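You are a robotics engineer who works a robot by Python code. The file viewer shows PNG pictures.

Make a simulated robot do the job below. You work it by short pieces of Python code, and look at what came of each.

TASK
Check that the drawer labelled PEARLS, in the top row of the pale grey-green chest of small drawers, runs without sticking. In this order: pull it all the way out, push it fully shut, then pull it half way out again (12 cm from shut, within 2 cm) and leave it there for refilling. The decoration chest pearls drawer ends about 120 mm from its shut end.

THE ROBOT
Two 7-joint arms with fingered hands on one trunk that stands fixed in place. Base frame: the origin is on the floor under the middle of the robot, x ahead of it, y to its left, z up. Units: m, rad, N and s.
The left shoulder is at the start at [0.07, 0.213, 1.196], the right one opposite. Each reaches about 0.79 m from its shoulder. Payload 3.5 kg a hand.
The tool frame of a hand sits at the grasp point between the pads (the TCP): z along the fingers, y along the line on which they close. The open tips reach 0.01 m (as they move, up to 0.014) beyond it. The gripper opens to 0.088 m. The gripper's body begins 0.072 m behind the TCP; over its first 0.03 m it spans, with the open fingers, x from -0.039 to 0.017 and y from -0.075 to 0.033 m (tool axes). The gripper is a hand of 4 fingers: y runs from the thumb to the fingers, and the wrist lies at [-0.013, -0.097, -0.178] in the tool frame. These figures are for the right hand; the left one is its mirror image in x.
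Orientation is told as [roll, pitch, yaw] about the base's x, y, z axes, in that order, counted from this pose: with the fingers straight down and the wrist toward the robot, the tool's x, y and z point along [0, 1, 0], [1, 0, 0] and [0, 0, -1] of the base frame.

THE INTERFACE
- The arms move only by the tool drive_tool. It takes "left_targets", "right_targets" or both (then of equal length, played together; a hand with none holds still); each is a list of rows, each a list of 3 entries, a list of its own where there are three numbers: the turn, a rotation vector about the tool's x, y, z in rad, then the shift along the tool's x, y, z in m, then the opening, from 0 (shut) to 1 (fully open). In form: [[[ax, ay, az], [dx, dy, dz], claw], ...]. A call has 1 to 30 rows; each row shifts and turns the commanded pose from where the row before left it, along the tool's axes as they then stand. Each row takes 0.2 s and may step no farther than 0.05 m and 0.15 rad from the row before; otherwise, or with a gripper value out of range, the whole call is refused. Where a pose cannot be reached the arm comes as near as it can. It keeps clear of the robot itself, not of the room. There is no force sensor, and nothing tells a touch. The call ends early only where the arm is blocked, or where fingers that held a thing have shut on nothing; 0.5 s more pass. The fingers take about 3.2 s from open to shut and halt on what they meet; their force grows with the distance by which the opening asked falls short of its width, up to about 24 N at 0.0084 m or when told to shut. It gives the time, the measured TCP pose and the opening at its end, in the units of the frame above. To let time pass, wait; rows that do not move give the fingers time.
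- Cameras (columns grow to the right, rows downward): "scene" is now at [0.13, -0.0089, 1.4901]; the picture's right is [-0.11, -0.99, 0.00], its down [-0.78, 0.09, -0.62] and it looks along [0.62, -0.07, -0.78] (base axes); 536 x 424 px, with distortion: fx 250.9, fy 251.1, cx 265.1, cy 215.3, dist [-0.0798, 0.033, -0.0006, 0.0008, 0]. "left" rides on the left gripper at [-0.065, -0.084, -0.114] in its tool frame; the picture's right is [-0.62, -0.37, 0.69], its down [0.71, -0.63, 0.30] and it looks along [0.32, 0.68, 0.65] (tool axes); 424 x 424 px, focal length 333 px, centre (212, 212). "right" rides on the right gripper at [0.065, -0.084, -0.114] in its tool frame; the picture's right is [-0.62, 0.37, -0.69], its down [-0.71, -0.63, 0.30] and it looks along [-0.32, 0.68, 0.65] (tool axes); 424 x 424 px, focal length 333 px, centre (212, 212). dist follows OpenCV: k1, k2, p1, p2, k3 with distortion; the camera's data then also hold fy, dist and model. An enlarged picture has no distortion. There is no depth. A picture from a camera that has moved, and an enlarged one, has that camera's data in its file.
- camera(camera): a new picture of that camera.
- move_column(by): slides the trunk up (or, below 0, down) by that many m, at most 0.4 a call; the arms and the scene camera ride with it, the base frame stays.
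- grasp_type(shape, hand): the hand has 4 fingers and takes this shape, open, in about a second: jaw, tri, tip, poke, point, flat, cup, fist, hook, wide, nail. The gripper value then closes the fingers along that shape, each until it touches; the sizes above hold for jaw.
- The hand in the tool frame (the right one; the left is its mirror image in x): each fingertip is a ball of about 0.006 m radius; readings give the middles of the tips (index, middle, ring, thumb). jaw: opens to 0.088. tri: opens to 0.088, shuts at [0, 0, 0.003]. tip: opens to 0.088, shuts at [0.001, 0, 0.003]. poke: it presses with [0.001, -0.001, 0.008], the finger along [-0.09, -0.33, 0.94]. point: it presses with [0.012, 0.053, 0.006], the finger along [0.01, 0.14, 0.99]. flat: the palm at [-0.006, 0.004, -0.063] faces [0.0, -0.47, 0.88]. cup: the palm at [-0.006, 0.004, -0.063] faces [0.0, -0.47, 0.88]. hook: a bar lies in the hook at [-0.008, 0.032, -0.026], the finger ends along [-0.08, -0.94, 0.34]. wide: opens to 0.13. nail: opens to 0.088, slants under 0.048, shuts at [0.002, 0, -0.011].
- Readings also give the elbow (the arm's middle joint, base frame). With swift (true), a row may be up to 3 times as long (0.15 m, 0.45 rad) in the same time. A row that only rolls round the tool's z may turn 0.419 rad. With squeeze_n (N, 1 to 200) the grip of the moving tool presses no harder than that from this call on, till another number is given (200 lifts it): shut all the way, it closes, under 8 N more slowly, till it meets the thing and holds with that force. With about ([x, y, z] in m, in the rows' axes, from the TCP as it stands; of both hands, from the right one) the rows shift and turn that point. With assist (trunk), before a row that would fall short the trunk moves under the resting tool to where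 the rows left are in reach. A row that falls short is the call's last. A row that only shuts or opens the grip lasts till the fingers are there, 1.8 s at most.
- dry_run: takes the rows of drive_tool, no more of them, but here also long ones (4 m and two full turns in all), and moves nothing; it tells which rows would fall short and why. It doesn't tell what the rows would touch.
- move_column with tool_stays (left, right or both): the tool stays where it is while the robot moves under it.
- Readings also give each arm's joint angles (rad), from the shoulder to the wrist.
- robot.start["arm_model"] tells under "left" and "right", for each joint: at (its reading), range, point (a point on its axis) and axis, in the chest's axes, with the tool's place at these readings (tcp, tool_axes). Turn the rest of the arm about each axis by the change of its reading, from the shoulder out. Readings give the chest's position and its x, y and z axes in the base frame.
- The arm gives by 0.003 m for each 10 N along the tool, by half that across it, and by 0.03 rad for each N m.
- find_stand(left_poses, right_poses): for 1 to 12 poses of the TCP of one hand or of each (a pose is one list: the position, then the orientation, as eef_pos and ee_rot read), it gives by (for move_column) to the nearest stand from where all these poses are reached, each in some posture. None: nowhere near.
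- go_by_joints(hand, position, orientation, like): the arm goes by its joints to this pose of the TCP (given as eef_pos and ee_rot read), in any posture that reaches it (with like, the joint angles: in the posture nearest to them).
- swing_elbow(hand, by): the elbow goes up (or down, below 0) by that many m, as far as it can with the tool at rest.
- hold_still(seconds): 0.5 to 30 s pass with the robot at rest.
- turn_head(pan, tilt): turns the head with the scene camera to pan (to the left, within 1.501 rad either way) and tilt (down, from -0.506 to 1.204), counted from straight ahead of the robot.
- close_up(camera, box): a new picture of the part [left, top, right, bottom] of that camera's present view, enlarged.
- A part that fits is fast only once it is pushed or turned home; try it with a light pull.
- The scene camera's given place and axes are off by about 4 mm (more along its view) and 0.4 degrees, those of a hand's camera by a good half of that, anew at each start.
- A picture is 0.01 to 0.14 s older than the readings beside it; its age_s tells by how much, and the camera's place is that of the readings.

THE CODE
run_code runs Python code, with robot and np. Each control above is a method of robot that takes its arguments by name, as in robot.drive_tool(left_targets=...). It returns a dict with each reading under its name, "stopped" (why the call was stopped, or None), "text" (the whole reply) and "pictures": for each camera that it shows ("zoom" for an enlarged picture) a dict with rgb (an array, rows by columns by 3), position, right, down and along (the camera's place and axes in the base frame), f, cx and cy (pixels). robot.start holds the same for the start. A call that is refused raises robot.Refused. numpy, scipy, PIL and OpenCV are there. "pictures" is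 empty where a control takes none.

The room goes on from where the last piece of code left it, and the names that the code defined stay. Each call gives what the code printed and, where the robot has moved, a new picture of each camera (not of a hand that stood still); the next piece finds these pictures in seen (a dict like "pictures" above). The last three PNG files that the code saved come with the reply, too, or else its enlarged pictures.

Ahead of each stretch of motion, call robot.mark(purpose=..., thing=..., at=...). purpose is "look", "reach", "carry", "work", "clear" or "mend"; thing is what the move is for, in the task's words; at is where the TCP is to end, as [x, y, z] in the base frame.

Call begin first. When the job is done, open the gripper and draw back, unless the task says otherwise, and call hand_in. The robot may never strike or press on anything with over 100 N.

Request:
begin()

```text
The code runs in /workdir/runs/start0.
time: 0.0
left_eef_pos: [0.5281, 0.1933, 1.2317]
left_ee_rot: [0.001, 0.003, 0.0]
left_opening: 0.0878
left_shape: jaw
left_fingertips: [[-0.0055, 0.0491, 0.003], [0.0092, 0.0496, 0.003], [0.0231, 0.0503, -0.0002], [0.0001, -0.0498, 0.0008]]
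left_joint angles: [2.693, 0.522, 0.892, 1.67, 1.108, -0.365, -0.478]
left_elbow: [0.1997, 0.3368, 1.4257]
right_eef_pos: [0.499, -0.2575, 1.3163]
right_ee_rot: [0.0, 0.002, 0.0]
right_opening: 0.0877
right_shape: jaw
right_fingertips: [[0.0057, 0.0486, 0.0021], [-0.0091, 0.0499, 0.003], [-0.0232, 0.0499, 0.0], [-0.0005, -0.0498, 0.0016]]
right_joint angles: [2.876, 0.541, 0.789, 1.456, 1.237, -0.593, -0.775]
right_elbow: [0.1572, -0.3453, 1.4434]
trunk travel left (down, up): [-0.759, 0.081]
chest position: [0.0045, 0.0009, 1.1954]
chest axes: [[1.0, -0.0002, -0.0027], [0.0002, 1.0, 0.0002], [0.0027, -0.0002, 1.0]]
head pan, tilt: [-0.113, 0.895]
at 0 s; pictures: scene, right, left
```

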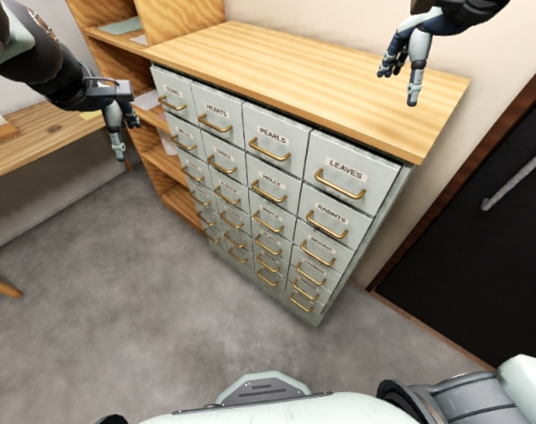

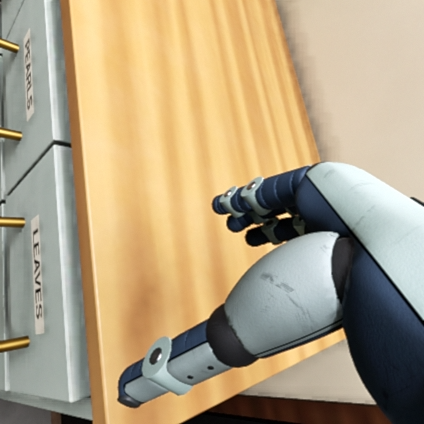

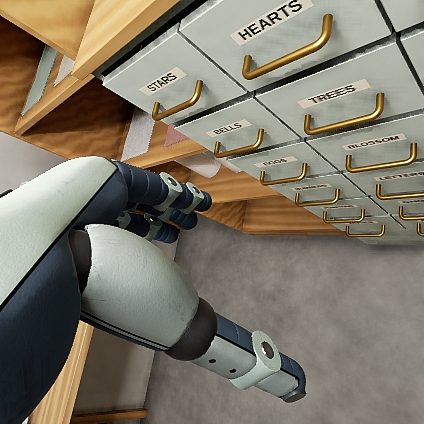

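```python
import pickle
from PIL import Image
S=robot.start
print(S.keys())
for k,p in S['pictures'].items():
    print(k,{a:(b if a!='rgb' else b.shape) for a,b in p.items()})
print(S['arm_model'])
z1=robot.close_up(camera='scene',box=[225,95,325,195])
z2=robot.close_up(camera='scene',box=[140,50,420,270])
for z in (z1,z2):
    print(z['text']); print({a:(b if a!='rgb' else b.shape) for a,b in z['pictures']['zoom'].items()})
```

```text
dict_keys(['stopped', 'text', 'time', 'left_eef_pos', 'left_ee_rot', 'left_opening', 'left_shape', 'left_fingertips', 'left_joint angles', 'left_elbow', 'right_eef_pos', 'right_ee_rot', 'right_opening', 'right_shape', 'right_fingertips', 'right_joint angles', 'right_elbow', 'trunk travel left (down, up)', 'chest position', 'chest axes', 'head pan, tilt', 'pictures', 'arm_model'])
scene {'position': array([ 0.13  , -0.0089,  1.4901]), 'right': array([-1.135e-01, -9.935e-01,  1.000e-04]), 'down': array([-0.7774,  0.0887, -0.6227]), 'along': array([ 0.6187, -0.0708, -0.7825]), 'f': 250.9, 'cx': 265.1, 'cy': 215.3, 'fy': 251.1, 'dist': array([-0.0798,  0.033 , -0.0006,  0.0008,  0.    ]), 'model': 'radial', 'age_s': 0.121, 'rgb': (424, 536, 3)}
right {'position': array([ 0.4164, -0.1946,  1.4316]), 'right': array([ 0.3683, -0.6206,  0.6923]), 'down': array([-0.6306, -0.7139, -0.3045]), 'along': array([ 0.6831, -0.3245, -0.6543]), 'f': 332.9, 'cx': 212.0, 'cy': 212.0, 'age_s': 0.131, 'rgb': (424, 424, 3)}
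left {'position': array([0.4443, 0.1281, 1.3452]), 'right': array([-0.3676, -0.62  , -0.6931]), 'down': array([-0.6306,  0.714 , -0.3043]), 'along': array([ 0.6835,  0.3252, -0.6535]), 'f': 332.9, 'cx': 212.0, 'cy': 212.0, 'age_s': 0.123, 'rgb': (424, 424, 3)}
{'left': {'at': [2.69374, 0.52238, 0.89274, 1.66941, 1.10776, -0.36547, -0.47892], 'range': [[-1.15192, 2.96706], [-0.40143, 2.56563], [-2.56563, 2.56563], [0.03491, 2.51327], [-1.46608, 1.46608], [-2.00713, 2.00713], [-3.00197, 3.00197]], 'point': [[0.0668, 0.1456, 0.0003], [0.0668, 0.2131, 0.0003], [0.0998, 0.2573, 0.0695], [0.1982, 0.3409, 0.2334], [0.3646, 0.1936, 0.2568], [0.4237, 0.2055, 0.217], [0.457, 0.2054, 0.1732]], 'axis': [[0.0, -1.0, 0.0002], [-0.9025, 0.0001, 0.4307], [-0.3732, -0.4991, -0.782], [0.568, 0.5435, -0.618], [0.4437, 0.4302, 0.7862], [0.3665, -0.8876, 0.2789], [-0.6052, 0.0003, 0.7961]], 'slides': [False, False, False, False, False, False, False], 'tcp': [0.5214, 0.1928, 0.0396], 'tool_axes': [[0.0004, 1.0, 0.0], [1.0, -0.0004, 0.0042], [0.0042, 0.0, -1.0]]}, 'right': {'at': [2.87578, 0.54018, 0.78941, 1.45613, 1.23674, -0.59306, -0.77562], 'range': [[-1.15192, 2.96706], [-0.40143, 2.56563], [-2.56563, 2.56563], [0.03491, 2.51327], [-1.46608, 1.46608], [-2.00713, 2.00713], [-3.00197, 3.00197]], 'point': [[0.0668, -0.1452, 0.0004], [0.0668, -0.2127, 0.0004], [0.0866, -0.2582, 0.0737], [0.1551, -0.3468, 0.2497], [0.3352, -0.2426, 0.3311], [0.3944, -0.2709, 0.3009], [0.4277, -0.2709, 0.2571]], 'axis': [[0.0, -1.0, 0.0002], [0.9656, 0.0, -0.2601], [0.2231, -0.5142, 0.8282], [-0.5913, 0.6041, 0.5343], [-0.1329, 0.5805, -0.8033], [-0.5576, -0.7139, -0.4236], [0.6052, -0.0003, -0.7961]], 'slides': [False, False, False, False, False, False, False], 'tcp': [0.4921, -0.2584, 0.1235], 'tool_axes': [[0.0003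, 1.0, -0.0001], [1.0, -0.0003, 0.0042], [0.0042, -0.0001, -1.0]]}}
4.12 times; it has an f, cx and cy of its own
{'position': array([ 0.13  , -0.0089,  1.4901]), 'right': array([-1.135e-01, -9.935e-01,  1.000e-04]), 'down': array([-0.7774,  0.0887, -0.6227]), 'along': array([ 0.6187, -0.0708, -0.7825]), 'f': 1033.2, 'cx': 226.4, 'cy': 504.6, 'age_s': 0.121, 'rgb': (421, 536, 3)}
1.83 times; it has an f, cx and cy of its own
{'position': array([ 0.13  , -0.0089,  1.4901]), 'right': array([-1.135e-01, -9.935e-01,  1.000e-04]), 'down': array([-0.7774,  0.0887, -0.6227]), 'along': array([ 0.6187, -0.0708, -0.7825]), 'f': 460.1, 'cx': 239.5, 'cy': 316.9, 'age_s': 0.121, 'rgb': (421, 536, 3)}
at 0 s; pictures: 002_zoom.png, 003_zoom.png
```

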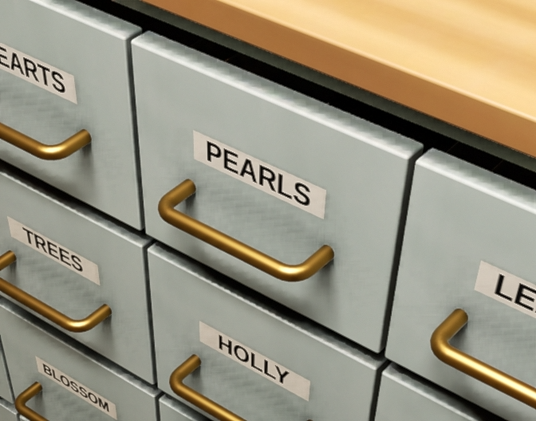

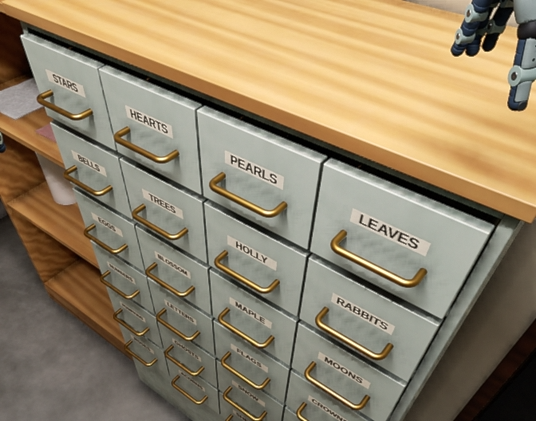

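```python
Z={'s1':z1['pictures']['zoom'],'s2':z2['pictures']['zoom']}
Z['r1']=robot.close_up(camera='right',box=[0,10,150,160])['pictures']['zoom']
Z['r2']=robot.close_up(camera='right',box=[0,190,180,370])['pictures']['zoom']
Z['l1']=robot.close_up(camera='left',box=[140,0,350,210])['pictures']['zoom']
def save(p,name,s=2):
    im=Image.fromarray(p['rgb']); im=im.resize((im.width*s,im.height*s),Image.LANCZOS); im.save(name)
for k in ('r1','r2','l1'):
    save(Z[k],k+'.png'); print({a:(b if a!='rgb' else b.shape) for a,b in Z[k].items()})
```

```text
{'position': array([ 0.4164, -0.1946,  1.4316]), 'right': array([ 0.3683, -0.6206,  0.6923]), 'down': array([-0.6306, -0.7139, -0.3045]), 'along': array([ 0.6831, -0.3245, -0.6543]), 'f': 941.0, 'cx': 599.3, 'cy': 571.0, 'age_s': 0.131, 'rgb': (424, 424, 3)}
{'position': array([ 0.4164, -0.1946,  1.4316]), 'right': array([ 0.3683, -0.6206,  0.6923]), 'down': array([-0.6306, -0.7139, -0.3045]), 'along': array([ 0.6831, -0.3245, -0.6543]), 'f': 784.1, 'cx': 499.4, 'cy': 51.8, 'age_s': 0.131, 'rgb': (424, 424, 3)}
{'position': array([0.4443, 0.1281, 1.3452]), 'right': array([-0.3676, -0.62  , -0.6931]), 'down': array([-0.6306,  0.714 , -0.3043]), 'along': array([ 0.6835,  0.3252, -0.6535]), 'f': 672.1, 'cx': 145.4, 'cy': 428.0, 'age_s': 0.123, 'rgb': (424, 424, 3)}
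at 0 s; pictures: r1.png, r2.png, l1.png
```

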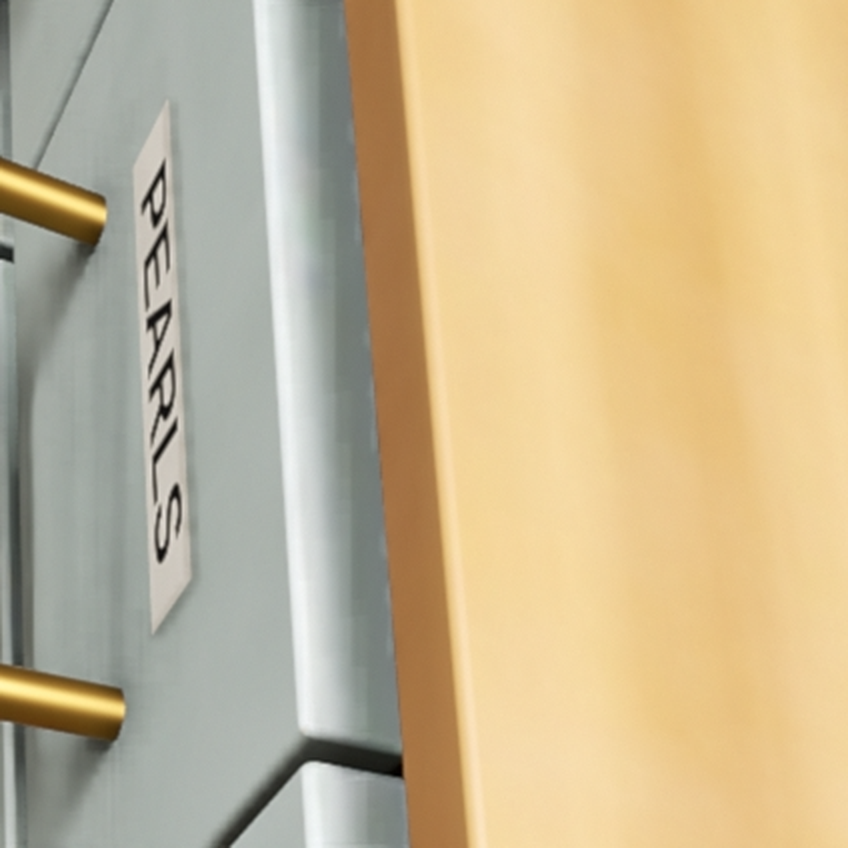

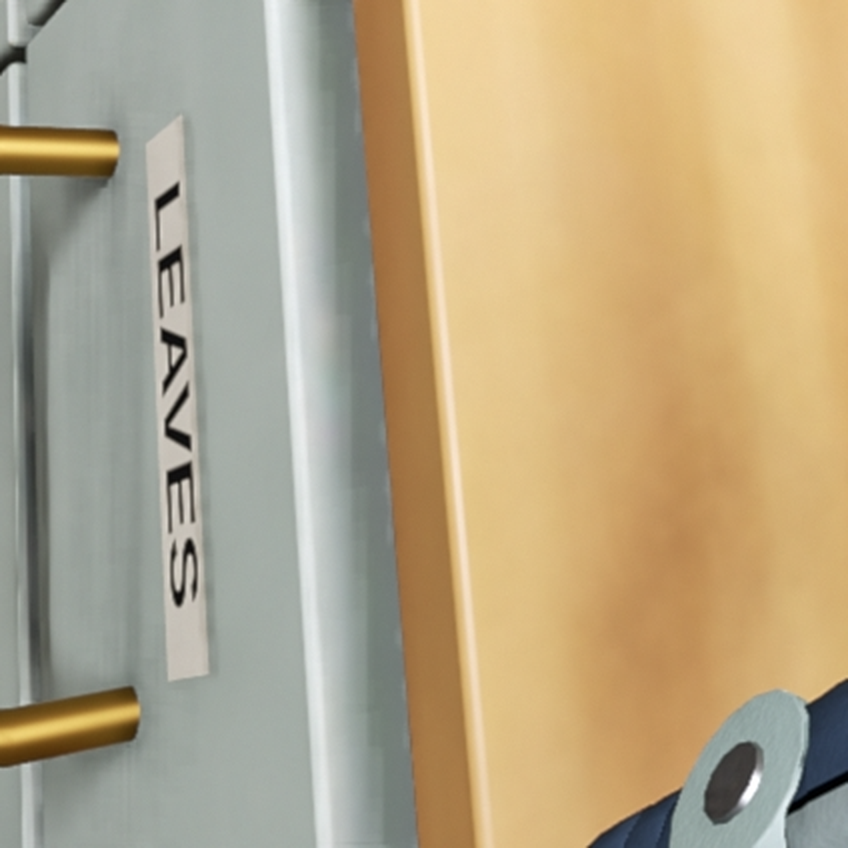

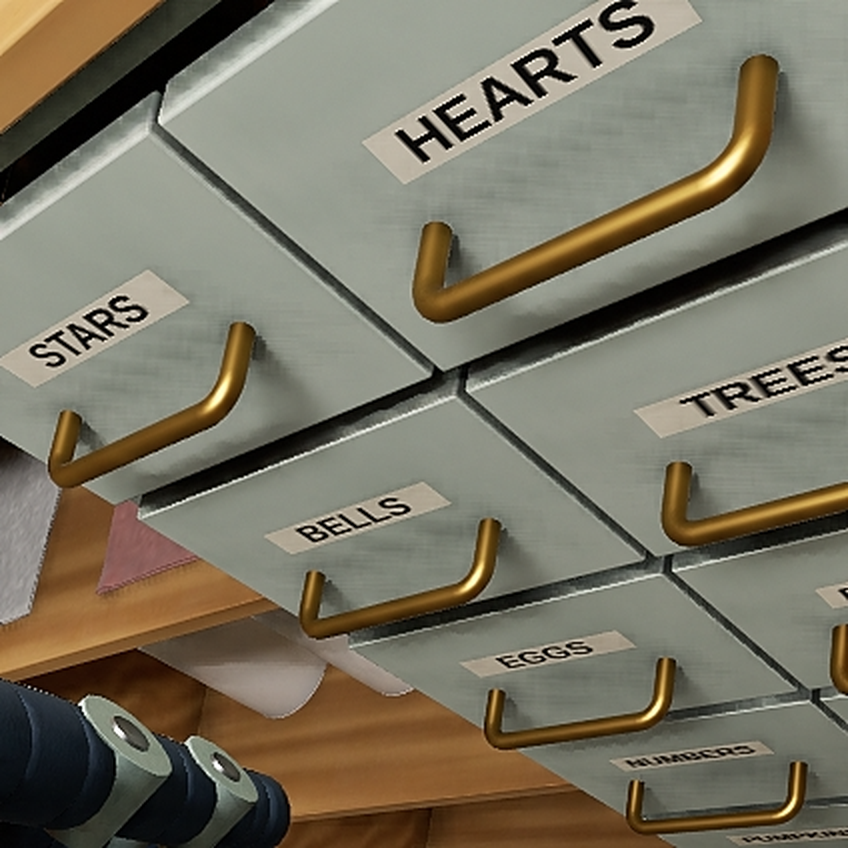

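```python
Z['s3']=robot.close_up(camera='scene',box=[148,65,248,145])['pictures']['zoom']
Z['s4']=robot.close_up(camera='scene',box=[295,130,400,215])['pictures']['zoom']
for k in ('s1','s3','s4'):
    save(Z[k],k+'.png'); print({a:(b if a!='rgb' else b.shape) for a,b in Z[k].items()})
```

```text
{'position': array([ 0.13  , -0.0089,  1.4901]), 'right': array([-1.135e-01, -9.935e-01,  1.000e-04]), 'down': array([-0.7774,  0.0887, -0.6227]), 'along': array([ 0.6187, -0.0708, -0.7825]), 'f': 1033.2, 'cx': 226.4, 'cy': 504.6, 'age_s': 0.121, 'rgb': (421, 536, 3)}
{'position': array([ 0.13  , -0.0089,  1.4901]), 'right': array([-1.135e-01, -9.935e-01,  1.000e-04]), 'down': array([-0.7774,  0.0887, -0.6227]), 'along': array([ 0.6187, -0.0708, -0.7825]), 'f': 1241.2, 'cx': 611.5, 'cy': 770.6, 'age_s': 0.121, 'rgb': (421, 536, 3)}
{'position': array([ 0.13  , -0.0089,  1.4901]), 'right': array([-1.135e-01, -9.935e-01,  1.000e-04]), 'down': array([-0.7774,  0.0887, -0.6227]), 'along': array([ 0.6187, -0.0708, -0.7825]), 'f': 1210.7, 'cx': -138.3, 'cy': 422.3, 'age_s': 0.121, 'rgb': (421, 536, 3)}
at 0 s; pictures: s1.png, s3.png, s4.png
```

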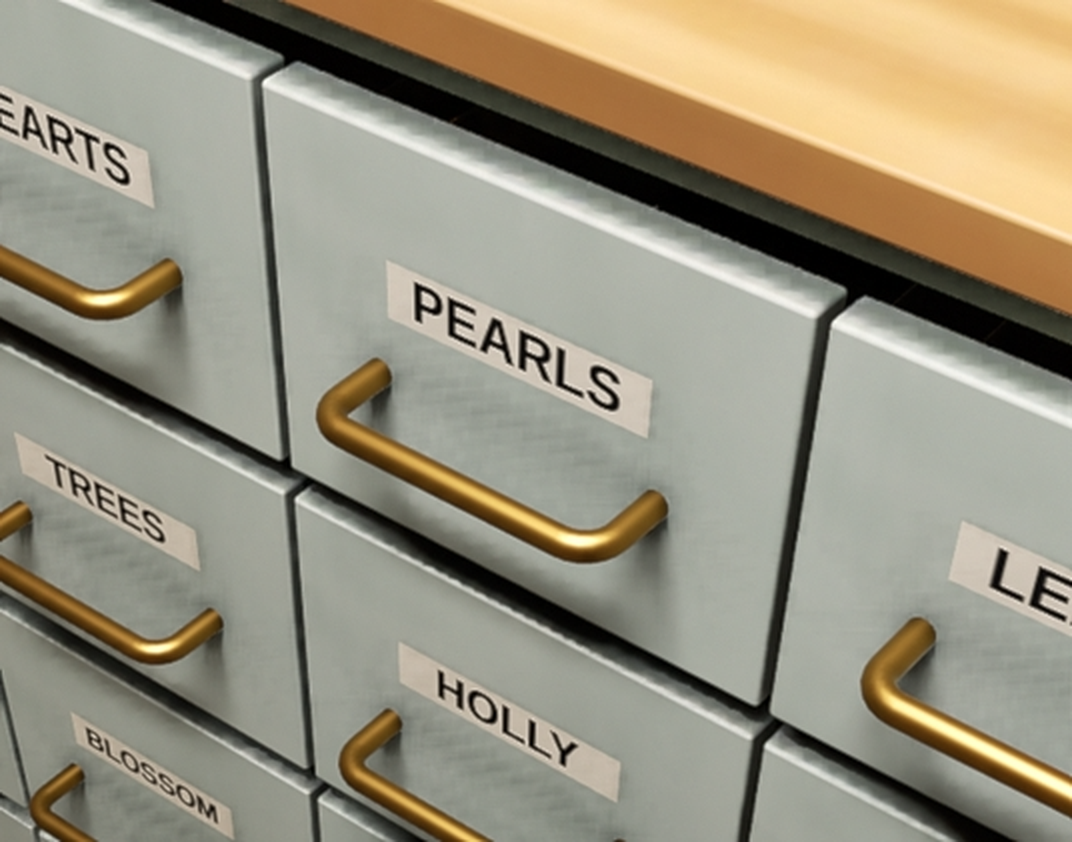

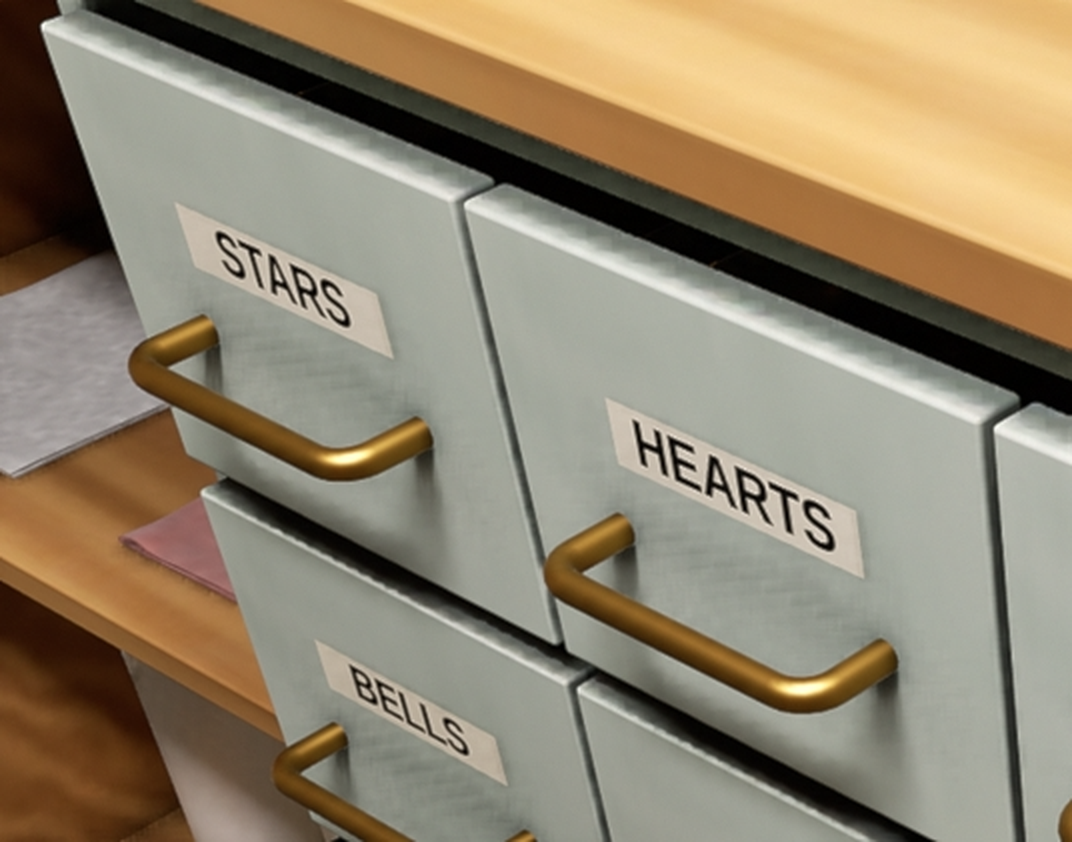

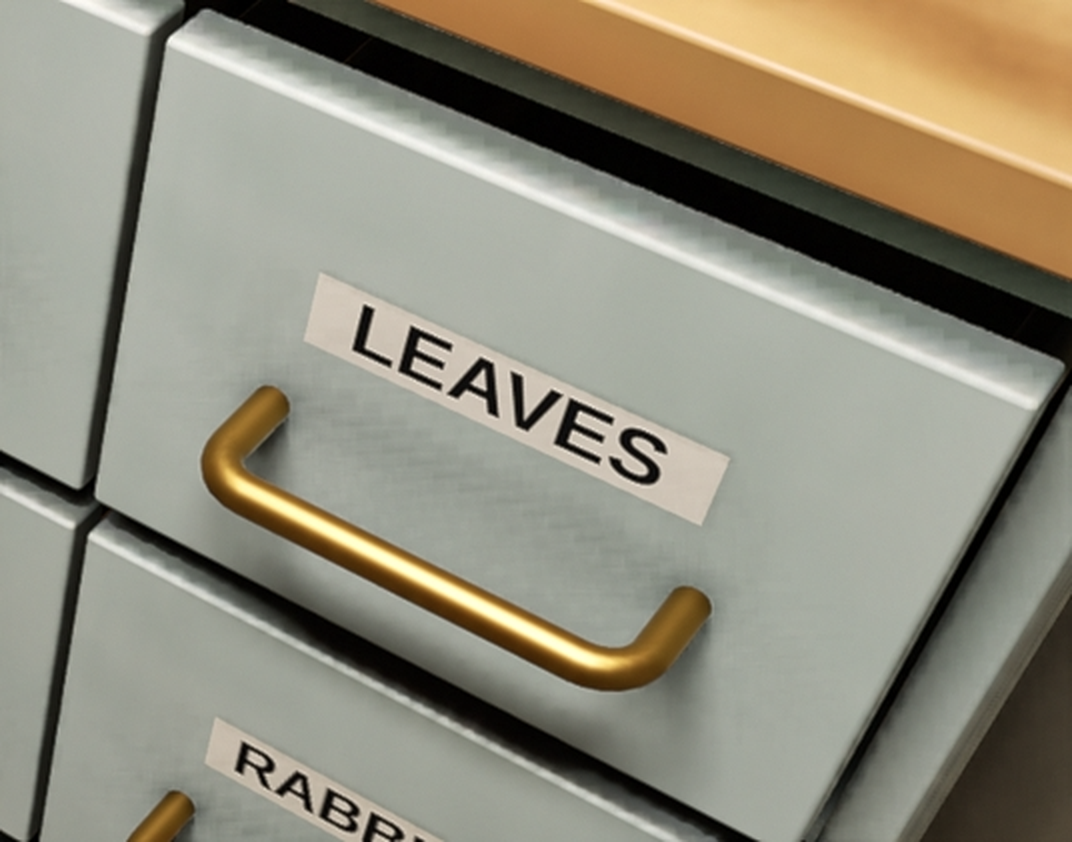

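```python
np.set_printoptions(precision=4,suppress=True)
def ray(p,u,v,s=2):
    u=u/s; v=v/s
    d=p['along']+p['right']*(u-p['cx'])/p['f']+p['down']*(v-p['cy'])/p['f']
    return np.array(p['position']),d/np.linalg.norm(d)
def tri(*rs):
    A=np.zeros((3,3));b=np.zeros(3)
    for o,d in rs:
        M=np.eye(3)-np.outer(d,d);A+=M;b+=M@o
    x=np.linalg.solve(A,b)
    return x,[np.linalg.norm(np.cross(x-o,d)) for o,d in rs]
def proj(p,X,s=2):
    d=np.array(X)-p['position']; z=d@p['along']
    return np.array([p['cx']+p['f']*(d@p['right'])/z,p['cy']+p['f']*(d@p['down'])/z])*s
M={
'P_tl':(('s1',387,260),('r1',169,97)),
'P_bl':(('s1',388,318),('r1',134,165)),
'P_tr':(('s1',652,380),('r1',192,580)),
'P_br':(('s1',648,437),('r1',152,635)),
'P_fl':(('s1',378,373),('r1',98,221)),
'P_fr':(('s1',654,505),('r1',117,714)),
'L_tl':(('s4',320,272),('r2',183,114)),
'L_bl':(('s4',304,340),('r2',146,145)),
'L_tr':(('s4',730,458),('r2',209,675)),
'L_br':(('s4',702,525),('r2',168,682)),
'L_fl':(('s4',272,402),('r2',112,154)),
'L_fr':(('s4',692,604),('r2',132,713)),
'H_tl':(('s3',606,398),('l1',362,143)),
'H_bl':(('s3',618,463),('l1',404,184)),
'H_br':(('s3',864,578),('l1',703,22)),
'H_fl':(('s3',621,530),('l1',437,232)),
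'H_fr':(('s3',884,655),('l1',760,68)),
'S_tr':(('s3',377,293),('l1',150,270)),
'S_br':(('s3',393,358),('l1',189,302)),
'S_bl':(('s3',193,266),('l1',33,387)),
'S_fl':(('s3',206,331),('l1',70,417)),
'S_fr':(('s3',420,434),('l1',243,331)),
'B_tl':(('s3',315,640),('l1',264,535)),
'B_br':(('s3',507,786),('l1',451,502)),
}
P={}
for k,v in M.items():
    P[k],e=tri(*[ray(Z[c],u,w) for c,u,w in v]); print(k,P[k],np.round(e,4))
X=np.array(list(P.values()))
c=X.mean(0); u,s,vt=np.linalg.svd(X[:,:2]-c[:2]); print(vt, (X[:,:2]-c[:2])@vt[1])
```

```text
P_tl [ 0.6995 -0.0543  1.1386] [0.0009 0.0009]
P_bl [ 0.6999 -0.054   1.1186] [0.0006 0.0006]
P_tr [ 0.6293 -0.1243  1.1384] [0.0012 0.0012]
P_br [ 0.6286 -0.1244  1.1197] [0.0011 0.0011]
P_fl [ 0.7036 -0.0508  1.0961] [0.001 0.001]
P_fr [ 0.6269 -0.1275  1.0963] [0.0009 0.0009]
L_tl [ 0.5574 -0.1957  1.1388] [0.001 0.001]
L_bl [ 0.5572 -0.1956  1.1193] [0.001 0.001]
L_tr [ 0.4871 -0.2654  1.1392] [0.0007 0.0007]
L_br [ 0.487  -0.2654  1.1198] [0.0006 0.0006]
L_fl [ 0.5609 -0.1928  1.0975] [0.0009 0.0009]
L_fr [ 0.4844 -0.2692  1.0974] [0.0003 0.0003]
H_tl [0.8692 0.0911 1.1228] [0.0024 0.0024]
H_bl [0.8654 0.0911 1.1046] [0.0026 0.0026]
H_br [0.7845 0.0188 1.1091] [0.0028 0.0028]
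H_fl [0.8656 0.0943 1.0835] [0.0024 0.0024]
H_fr [0.7788 0.0156 1.0887] [0.0024 0.0024]
S_tr [0.9656 0.1692 1.1133] [0.0023 0.0023]
S_br [0.9638 0.1694 1.0933] [0.0023 0.0023]
S_bl [1.0855 0.2565 1.0737] [0.0012 0.0012]
S_fl [1.0753 0.2566 1.0546] [0.0017 0.0017]
S_fr [0.947  0.1639 1.0759] [0.0024 0.0024]
B_tl [1.0156 0.2387 0.9638] [0.0038 0.0038]
B_br [0.9329 0.1642 0.9507] [0.0033 0.0033]
[[ 0.7416  0.6708]
 [ 0.6708 -0.7416]] [-0.007  -0.007  -0.0022 -0.0027 -0.0069 -0.0015  0.0025  0.0023  0.007
  0.0069  0.0027  0.008  -0.001  -0.0036 -0.0043 -0.0059 -0.0057  0.0057
  0.0044  0.0214  0.0145 -0.0028 -0.0123 -0.0125]
at 0 s; pictures: none, as the robot has not moved
```

```python
from scipy.optimize import least_squares
from scipy.spatial.transform import Rotation as Rot
col={'S':-2,'H':-1,'P':0,'L':1,'B':-2}
def model(q):
    x,y,z,th,pitch,lw,lz0,lz1,hw,rowp=q[:10]
    t=np.array([-np.cos(th),-np.sin(th),0]) # to the right along front
    O=np.array([x,y,z]); out={}
    for k in M:
        a,b=k.split('_'); 
        off={'tl':(-lw,lz1),'tr':(lw,lz1),'bl':(-lw,lz0),'br':(lw,lz0),'fl':(-hw,0),'fr':(hw,0)}[b]
        out[k]=O+t*(col[a]*pitch+off[0])+np.array([0,0,off[1]-(rowp if a=='B' else 0)])
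    return out
def adj(p,e):
    R=Rot.from_rotvec(e[3:]).as_matrix(); q=dict(p); q['position']=p['position']+e[:3]
    for a in('right','down','along'): q[a]=R@p[a]
    return q
def res(q):
    pts=model(q); E={'s':q[10:16],'r':q[16:22],'l':q[22:28]}; r=[]
    for k,v in M.items():
        for c,u,w in v:
            r+=list((proj(adj(Z[c],E[c[0]]),pts[k])-[u,w])/(4 if '_f' in k else 2))
    for c,s in(('s',1),('r',.6),('l',.6)):
        r+=list(E[c][:3]/(0.003*s))+list(E[c][3:]/(0.005*s))
    return np.array(r)
q0=np.r_[0.665,-0.089,1.096,np.pi/4,0.2,0.05,0.022,0.042,0.054,0.15,np.zeros(18)]
sol=least_squares(res,q0); q=sol.x
cov=np.linalg.inv(sol.jac.T@sol.jac)
print(q[:10],np.degrees(q[3]),np.sqrt(np.diag(cov))[:10]); print(q[10:].reshape(3,6)); print(sol.cost,np.abs(sol.fun).max())
O=q[:3]; th=q[3]; tr=np.array([-np.cos(th),-np.sin(th),0]); n=np.array([-np.sin(th),np.cos(th),0]); up=np.array([0,0,1.])
Es=q[10:16];Er=q[16:22];El=q[22:28]
def loc(X): d=np.array(X)-O; return np.array([d@tr,d@n,d[2]])
def hit(r,p0,nn): o,d=r; return o+d*((p0-o)@nn)/(d@nn)
s1=adj(Z['s1'],Es)
for uv in [(370,445),(450,485),(540,531),(450,469),(450,502)]:
    print('bar',loc(hit(ray(s1,*uv),O,up)))
l1=adj(Z['l1'],El)
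for uv in [(500,278),(600,235),(680,200),(600,214),(600,256)]:
    print('bar H',loc(hit(ray(l1,*uv),O,up)))
for uv in [(264,85),(818,320),(292,467),(758,705)]:
    print('front',loc(hit(ray(s1,*uv),O,n)))
```

```text
[ 0.6679 -0.0873  1.0908  0.7843  0.2032  0.0503  0.0221  0.0418  0.0549
  0.155 ] 44.93818726407619 [0.0023 0.0014 0.0026 0.0022 0.0014 0.0004 0.0004 0.0005 0.0005 0.0012]
[[-0.004  -0.001  -0.0008  0.0036  0.0011  0.0039]
 [ 0.0007  0.0013 -0.0005 -0.0006  0.0015 -0.0004]
 [ 0.0007 -0.0009  0.0008 -0.0002  0.0006 -0.0013]]
8.991367838791206 1.337849348547026
bar [-0.0321  0.0317  0.    ]
bar [0.0002 0.0317 0.    ]
bar [0.0353 0.0321 0.    ]
bar [-0.0048  0.0255  0.    ]
bar [0.0054 0.0382 0.    ]
bar H [-0.2277  0.0304  0.    ]
bar H [-0.1928  0.0311  0.    ]
bar H [-0.1678  0.0315  0.    ]
bar H [-0.1938  0.0235  0.    ]
bar H [-0.1917  0.0387  0.    ]
front [-0.0971 -0.      0.0825]
front [ 0.1005 -0.      0.0821]
front [-0.0978 -0.     -0.0577]
front [ 0.1001 -0.     -0.0568]
at 0 s; pictures: none, as the robot has not moved
```

```python
from scipy.spatial.transform import Slerp
R0=np.array([[0,1,0],[1,0,0],[0,0,-1.]]).T
def Rm(e): return Rot.from_euler('xyz',e).as_matrix()@R0
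def eul(R): return Rot.from_matrix(R@R0.T).as_euler('xyz')
def rows_from(p,R,poses):
    out=[]
    for p2,R2,g in poses:
        out.append([Rot.from_matrix(R.T@R2).as_rotvec().tolist(),(R.T@(np.array(p2)-p)).tolist(),float(g)]); p=np.array(p2);R=R2
    return out
bar=O+n*0.0315
print(bar,n)
pL=np.array(S['left_eef_pos']);RL=Rm(S['left_ee_rot'])
yaw=np.arctan2(-n[1],-n[0])
for a in (0,10,20,30):
    Rg=Rm([0,-np.radians(90-a),yaw]); g=bar+Rg[:,2]*0.007
    poses=[(g+n*0.07,Rg,.5),(g,Rg,.5),(g+n*.12,Rg,.5),(g+n*.25,Rg,.5),(g,Rg,.5),(g+n*.22,Rg,.5)]
    r=robot.dry_run(left_targets=rows_from(pL,RL,poses)); print(a,Rg[:,2],r['text'])
print(r)
```

```text
[ 0.6457 -0.065   1.0908] [-0.7063  0.7079  0.    ]
0 [ 0.7063 -0.7079 -0.    ] every row is in reach
left fingertips at the last pose, as now bent (base frame): [[0.492, 0.08, 1.141], [0.502, 0.089, 1.142], [0.51, 0.101, 1.142], [0.495, 0.084, 1.042]]
10 [ 0.6956 -0.6971 -0.1736] every row is in reach
left fingertips at the last pose, as now bent (base frame): [[0.498, 0.074, 1.139], [0.508, 0.083, 1.14], [0.516, 0.095, 1.14], [0.489, 0.09, 1.042]]
20 [ 0.6637 -0.6652 -0.342 ] every row is in reach
left fingertips at the last pose, as now bent (base frame): [[0.503, 0.069, 1.135], [0.514, 0.078, 1.136], [0.522, 0.089, 1.137], [0.482, 0.097, 1.042]]
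30 [ 0.6117 -0.613  -0.5   ] every row is in reach
left fingertips at the last pose, as now bent (base frame): [[0.508, 0.064, 1.13], [0.519, 0.072, 1.131], [0.527, 0.084, 1.132], [0.476, 0.103, 1.045]]
{'stopped': None, 'text': 'every row is in reach\nleft fingertips at the last pose, as now bent (base frame): [[0.508, 0.064, 1.13], [0.519, 0.072, 1.131], [0.527, 0.084, 1.132], [0.476, 0.103, 1.045]]', 'every row is in reach': '', 'left fingertips at the last pose, as now bent (base frame)': [[0.508, 0.064, 1.13], [0.519, 0.072, 1.131], [0.527, 0.084, 1.132], [0.476, 0.103, 1.045]], 'pictures': {}}
at 0 s; pictures: scene
```

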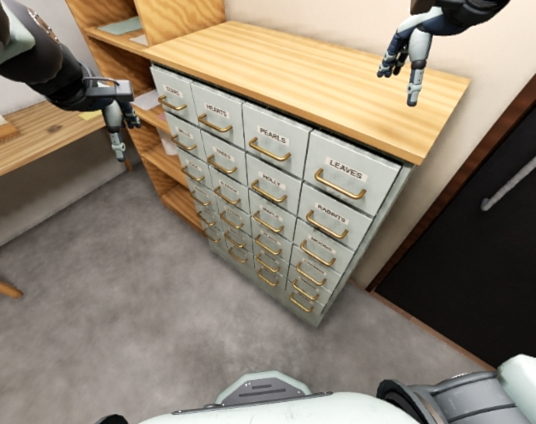

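```python
a=robot.close_up(camera='scene',box=[60,60,180,175])
b=robot.close_up(camera='scene',box=[360,0,480,115])
```

```text
at 0 s; pictures: 014_zoom.png, 015_zoom.png
```

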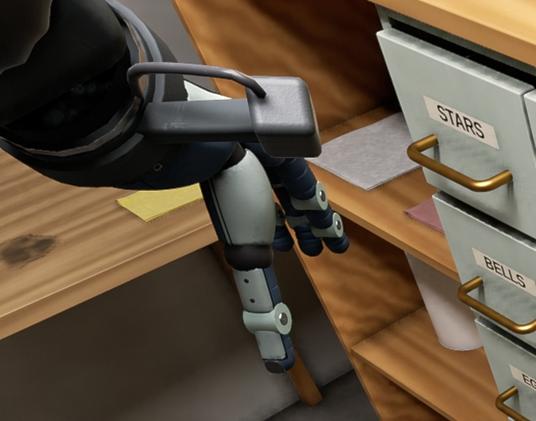

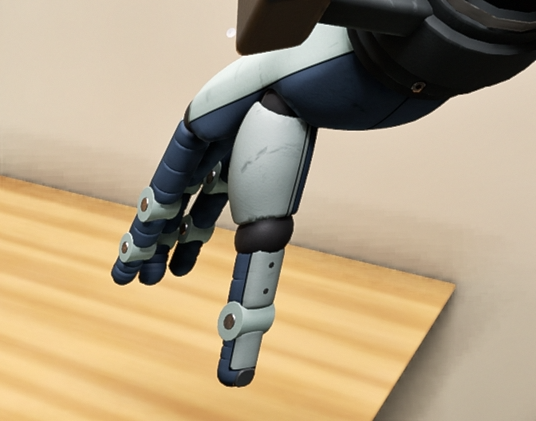

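```python
Rg=Rm([0,-np.radians(80),yaw]); g=bar+Rg[:,2]*0.006-Rg[:,0]*0.004
pre=g+n*0.05
N=18
sl=Slerp([0,1],Rot.from_matrix([RL,Rg]))
c1=pre+n*0.10
poses=[]
for i in range(1,N+1):
    t=i/N; s=t*t*(3-2*t)
    p=(1-s)**2*pL+2*s*(1-s)*c1+s*s*pre
    poses.append((p,sl(s).as_matrix(),1-0.55*s))
rows=rows_from(pL,RL,poses)
d=robot.dry_run(left_targets=rows); print(d['text'])
if 'every row is in reach' in d['text']:
    robot.mark(purpose='reach',thing='handle of the PEARLS drawer',at=pre.tolist())
    r=robot.drive_tool(left_targets=rows); print(r['text']); print(pre,eul(Rg))
    cp,cR=pre.copy(),Rg.copy()
```

```text
every row is in reach
left fingertips at the last pose, as now bent (base frame): [[0.614, -0.048, 1.14], [0.625, -0.039, 1.14], [0.633, -0.027, 1.141], [0.605, -0.032, 1.042]]
time: 4.7
left_eef_pos: [0.6118, -0.0372, 1.0919]
left_ee_rot: [-0.007, -1.393, -0.783]
left_opening: 0.0397
left_shape: jaw
left_fingertips: [[-0.0046, 0.0261, 0.0027], [0.0095, 0.026, 0.0038], [0.0229, 0.0259, -0.0003], [0.0003, -0.0269, 0.0027]]
left_joint angles: [1.484, 0.339, 0.813, 1.398, -1.271, 0.302, -1.682]
left_elbow: [0.3527, 0.2906, 1.154]
right_eef_pos: [0.4989, -0.258, 1.3161]
right_ee_rot: [0.0, 0.002, 0.0]
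right_opening: 0.0874
right_shape: jaw
right_fingertips: [[0.0057, 0.0486, 0.0021], [-0.0091, 0.0499, 0.003], [-0.0232, 0.0499, 0.0], [-0.0005, -0.0498, 0.0016]]
right_joint angles: [2.878, 0.543, 0.791, 1.461, 1.237, -0.592, -0.773]
right_elbow: [0.1606, -0.3444, 1.446]
left joints allow a turn about the tool's z of: [2.618, -2.443]
trunk travel left (down, up): [-0.759, 0.081]
chest position: [0.0038, -0.001, 1.1965]
chest axes: [[1.0, 0.0, -0.0032], [0.0, 1.0, 0.0005], [0.0032, -0.0005, 1.0]]
head pan, tilt: [-0.113, 0.895]
[ 0.6117 -0.0367  1.0898] [ 0.     -1.3963 -0.7865]
at 5 s; pictures: scene, left
```

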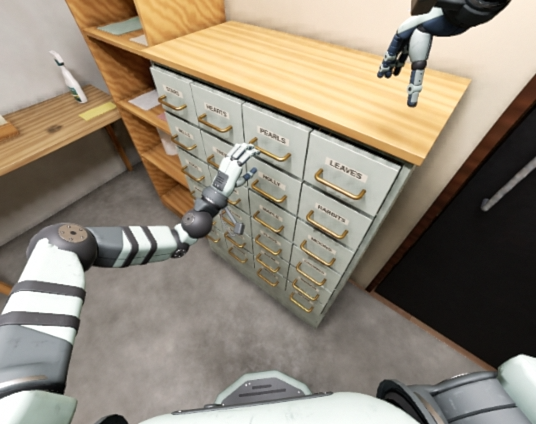

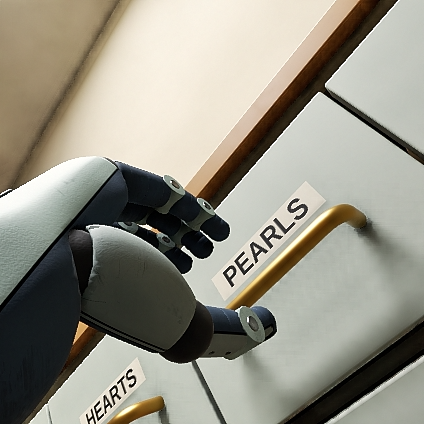

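```python
from PIL import ImageDraw
Z['l2']=robot.close_up(camera='left',box=[195,150,395,350])['pictures']['zoom']
Z['s5']=robot.close_up(camera='scene',box=[210,105,310,205])['pictures']['zoom']
def overlay(p,pts,name):
    im=Image.fromarray(p['rgb']); im=im.resize((im.width*2,im.height*2),Image.LANCZOS); dr=ImageDraw.Draw(im)
    for X in pts:
        u,v=proj(p,X); dr.ellipse([u-3,v-3,u+3,v+3],outline=(255,0,0))
    im.save(name)
pts=model(q); L=[pts[k] for k in pts if k[0]=='P']+[bar+tr*s for s in(-.04,-.02,0,.02,.04)]
overlay(adj(Z['l2'],El*0),L,'l2.png'); overlay(adj(Z['s5'],Es),L,'s5.png')
print([proj(Z['l2'],X) for X in L])
```

```text
[array([ 82.186 , 561.9113]), array([138.5726, 653.555 ]), array([486.5015, 144.7107]), array([573.0157, 228.6233]), array([189.8292, 783.0713]), array([706.2689, 310.6286]), array([135.7937, 741.22  ]), array([228.0571, 653.7918]), array([326.6451, 560.3702]), array([432.2314, 460.3172]), array([545.5885, 352.9006])]
at 5 s; pictures: l2.png, s5.png
```

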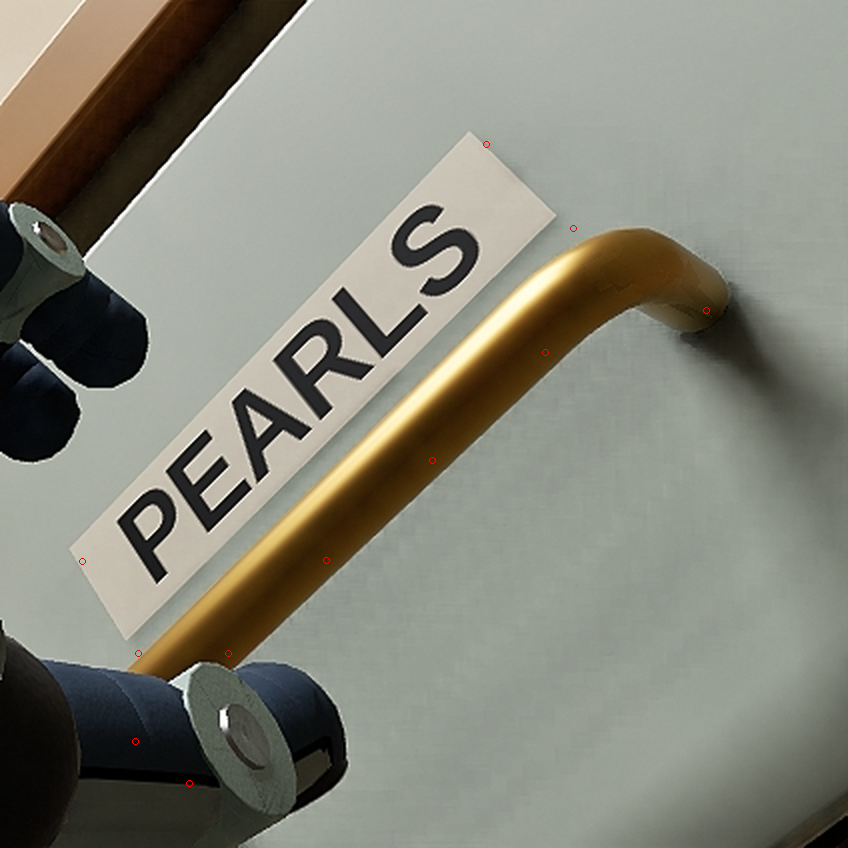

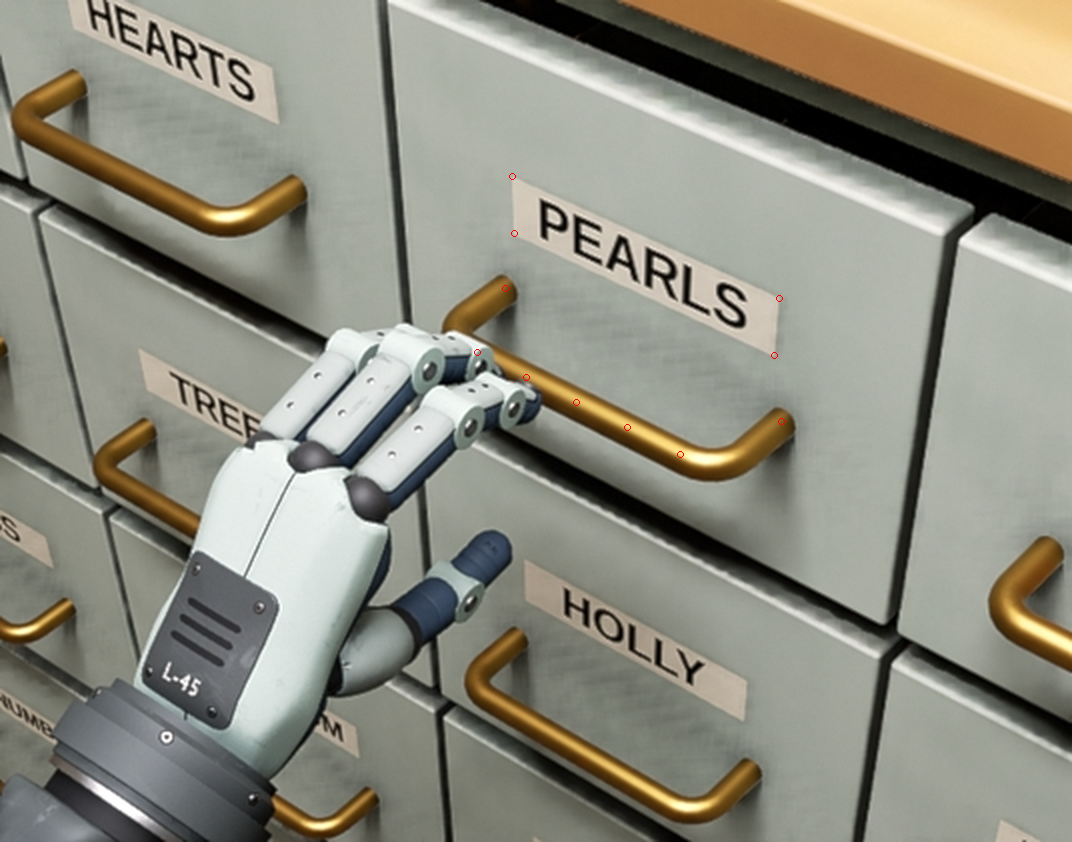

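```python
Z['m2']=Z['l2']
M2={k:list(v) for k,v in M.items()}
for k,uv in {'P_tl':(69,549),'P_bl':(126,641),'P_tr':(469,131),'P_br':(557,215),'P_fr':(697,300)}.items(): M2[k].append(('m2',)+uv)
def res2(q):
    pts=model(q); E={'s':q[10:16],'r':q[16:22],'l':q[22:28],'m':q[28:34]}; r=[]
    for k,v in M2.items():
        for c,u,w in v:
            r+=list((proj(adj(Z[c],E[c[0]]),pts[k])-[u,w])/(5 if '_f' in k else 2))
    for c,s in(('s',1),('r',.6),('l',.6),('m',.6)):
        r+=list(E[c][:3]/(0.003*s))+list(E[c][3:]/(0.005*s))
    return np.array(r)
sol=least_squares(res2,np.r_[q[:28],np.zeros(6)]); q=sol.x
cov=np.linalg.inv(sol.jac.T@sol.jac)
print(q[:10],np.degrees(q[3]),np.sqrt(np.diag(cov))[:10]); print(q[10:].reshape(4,6)); print(sol.cost,np.abs(sol.fun).max())
O=q[:3]; th=q[3]; tr=np.array([-np.cos(th),-np.sin(th),0]); n=np.array([-np.sin(th),np.cos(th),0])
Es=q[10:16];Em=q[28:34]
# bar: intersect in (n,z) section
def sec(r_): o,d=r_; return loc(o)[1:],np.array([d@n,d[2]])
o1,d1=sec(ray(adj(Z['s1'],Es),450,485))
for uv in[(400,455),(300,551),(500,358)]:
    o2,d2=sec(ray(adj(Z['m2'],Em),*uv)); t=np.linalg.solve(np.c_[d1,-d2],o2-o1); print(o1+t[0]*d1)
```

```text
[ 0.6666 -0.0867  1.092   0.7843  0.2024  0.0501  0.0223  0.0421  0.0548
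  0.1545] 44.938231771296664 [0.0016 0.0012 0.0015 0.0021 0.0009 0.0002 0.0004 0.0004 0.0004 0.0009]
[[-0.0033 -0.0006 -0.0006  0.0035  0.0013  0.0038]
 [ 0.0005  0.0021 -0.0003 -0.0001  0.0017 -0.0002]
 [ 0.0003 -0.0011  0.0012 -0.0002  0.0006 -0.0012]
 [ 0.0004 -0.0008 -0.0007  0.0008  0.0006  0.    ]]
10.674394844139648 1.1691787138391694
[0.0317 0.0005]
[0.0317 0.0005]
[0.0318 0.0006]
at 5 s; pictures: none, as the robot has not moved
```

```python
bar=O+n*0.0317+up*0.0005
g=bar+Rg[:,2]*0.006-Rg[:,0]*0.004
off=np.array(r['left_eef_pos'])-cp; print(off)
cp=cp+off*0.7
poses=[(cp+(g-cp)*s,Rg,o) for s,o in((.2,.45),(.55,.43),(.85,.40),(1,.36))]+[(g,Rg,0)]
robot.mark(purpose='reach',thing='handle of the PEARLS drawer',at=g.tolist())
r=robot.drive_tool(left_targets=rows_from(cp,cR,poses)); cp=g.copy(); print(r['text'],g)
a=robot.close_up(camera='scene',box=[220,105,320,205])
b=robot.close_up(camera='left',box=[120,150,320,350])
```

```text
[ 0.0001 -0.0005  0.0021]
time: 8.1
left_eef_pos: [0.6449, -0.072, 1.0896]
left_ee_rot: [-0.012, -1.39, -0.777]
left_opening: 0.0
left_shape: jaw
left_fingertips: [[-0.0057, 0.0041, 0.0036], [0.008, -0.0036, 0.0011], [0.0222, 0.0028, -0.0024], [-0.0011, -0.0019, 0.0]]
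left_joint angles: [1.435, 0.204, 0.876, 1.141, -1.168, 0.295, -1.546]
left_elbow: [0.3591, 0.2524, 1.1371]
right_eef_pos: [0.4991, -0.2609, 1.3162]
right_ee_rot: [0.0, 0.003, 0.0]
right_opening: 0.0874
right_shape: jaw
right_fingertips: [[0.0057, 0.0486, 0.0021], [-0.0091, 0.0499, 0.003], [-0.0232, 0.0499, 0.0], [-0.0005, -0.0498, 0.0016]]
right_joint angles: [2.88, 0.543, 0.791, 1.463, 1.239, -0.592, -0.773]
right_elbow: [0.1606, -0.3444, 1.446]
left joints allow a turn about the tool's z of: [2.618, -2.443]
trunk travel left (down, up): [-0.759, 0.081]
chest position: [0.0052, -0.0006, 1.1966]
chest axes: [[1.0, 0.0, -0.004], [0.0, 1.0, 0.0009], [0.004, -0.0009, 1.0]]
head pan, tilt: [-0.113, 0.895] [ 0.6455 -0.0713  1.0914]
at 8 s; pictures: scene, left, 022_zoom.png, 023_zoom.png
```

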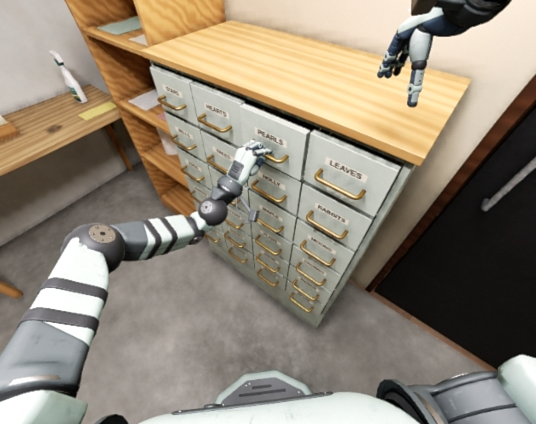

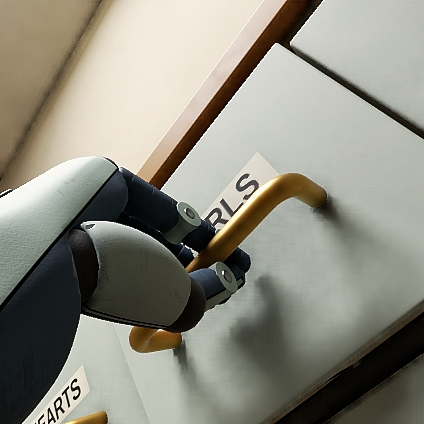

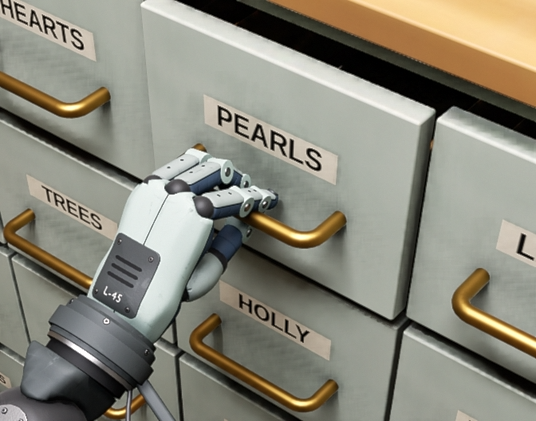

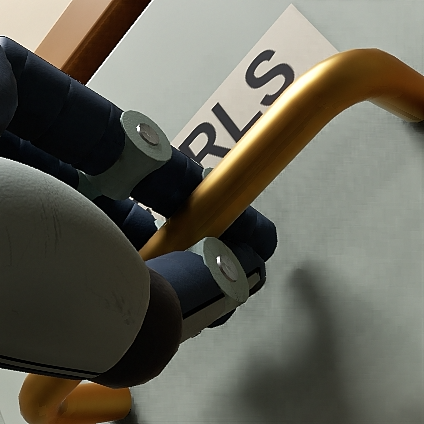

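```python
pts=model(q)
def ext(p,obs,E,s=1):
    p=adj(p,E); out=[]
    for k,uv in obs.items():
        so=least_squares(lambda d:proj(p,pts[k]+n*d[0],s)-np.array(uv),[0.05]); out.append((k,round(so.x[0],4),np.round(so.fun,1)))
    return out
print(ext(a['pictures']['zoom'],{'P_tl':(204,94),'P_bl':(205,124),'P_tr':(338,155),'P_br':(336,184)},Es))
print(ext(a['pictures']['zoom'],{'H_br':(96,61),'H_tr':(94,33),'L_tl':(503,218),'L_bl':(496,248)},Es))
print(ext(seen['left'],{'P_tr':(258,151),'P_fr':(320,199)},Em))
print(loc(r['left_eef_pos']),loc(cp))
grip_pic=seen['left']
```

```text
[('P_tl', np.float64(0.0086), array([0.1, 0.2])), ('P_bl', np.float64(0.0094), array([-0.5, -0.7])), ('P_tr', np.float64(0.0084), array([0.5, 0.6])), ('P_br', np.float64(0.0084), array([0.4, 0.4]))]
Traceback (most recent call last):
  File "code12", line 9, in <module>
    print(ext(a['pictures']['zoom'],{'H_br':(96,61),'H_tr':(94,33),'L_tl':(503,218),'L_bl':(496,248)},Es))
          ~~~^^^^^^^^^^^^^^^^^^^^^^^^^^^^^^^^^^^^^^^^^^^^^^^^^^^^^^^^^^^^^^^^^^^^^^^^^^^^^^^^^^^^^^^^^^^^
  File "code12", line 6, in ext
    so=least_squares(lambda d:proj(p,pts[k]+n*d[0],s)-np.array(uv),[0.05]); out.append((k,round(so.x[0],4),np.round(so.fun,1)))
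  File "code12", line 6, in <lambda>
    so=least_squares(lambda d:proj(p,pts[k]+n*d[0],s)-np.array(uv),[0.05]); out.append((k,round(so.x[0],4),np.round(so.fun,1)))
                                     ~~~^^^
KeyError: 'H_tr'
at 8 s; pictures: none, as the robot has not moved
```

```python
print(ext(a['pictures']['zoom'],{'H_br':(96,61),'L_tl':(503,218),'L_bl':(496,248)},Es))
print(ext(seen['left'],{'P_tr':(258,151),'P_fr':(320,199)},Em))
print(loc(r['left_eef_pos']),loc(cp))
grip_pic=seen['left']
def line(p0,p1,N,o=0):
    return [(p0+(p1-p0)*(lambda t:t*t*(3-2*t))(i/N),Rg,o) for i in range(1,N+1)]
print(robot.dry_run(left_targets=rows_from(cp,cR,line(cp,g+n*0.245,20)))['text'])
```

```text
[('H_br', np.float64(0.0001), array([0.2, 0.4])), ('L_tl', np.float64(-0.0008), array([0.7, 0.7])), ('L_bl', np.float64(-0.0001), array([0.3, 0.3]))]
[('P_tr', np.float64(0.0095), array([-1.2,  1.9])), ('P_fr', np.float64(0.0055), array([-1. ,  1.6]))]
[ 0.005   0.0257 -0.0024] [ 0.004   0.0258 -0.0005]
every row is in reach
left fingertips at the last pose, as now bent (base frame): [[0.47, 0.094, 1.094], [0.478, 0.107, 1.088], [0.486, 0.118, 1.094], [0.471, 0.101, 1.089]]
at 8 s; pictures: scene
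```

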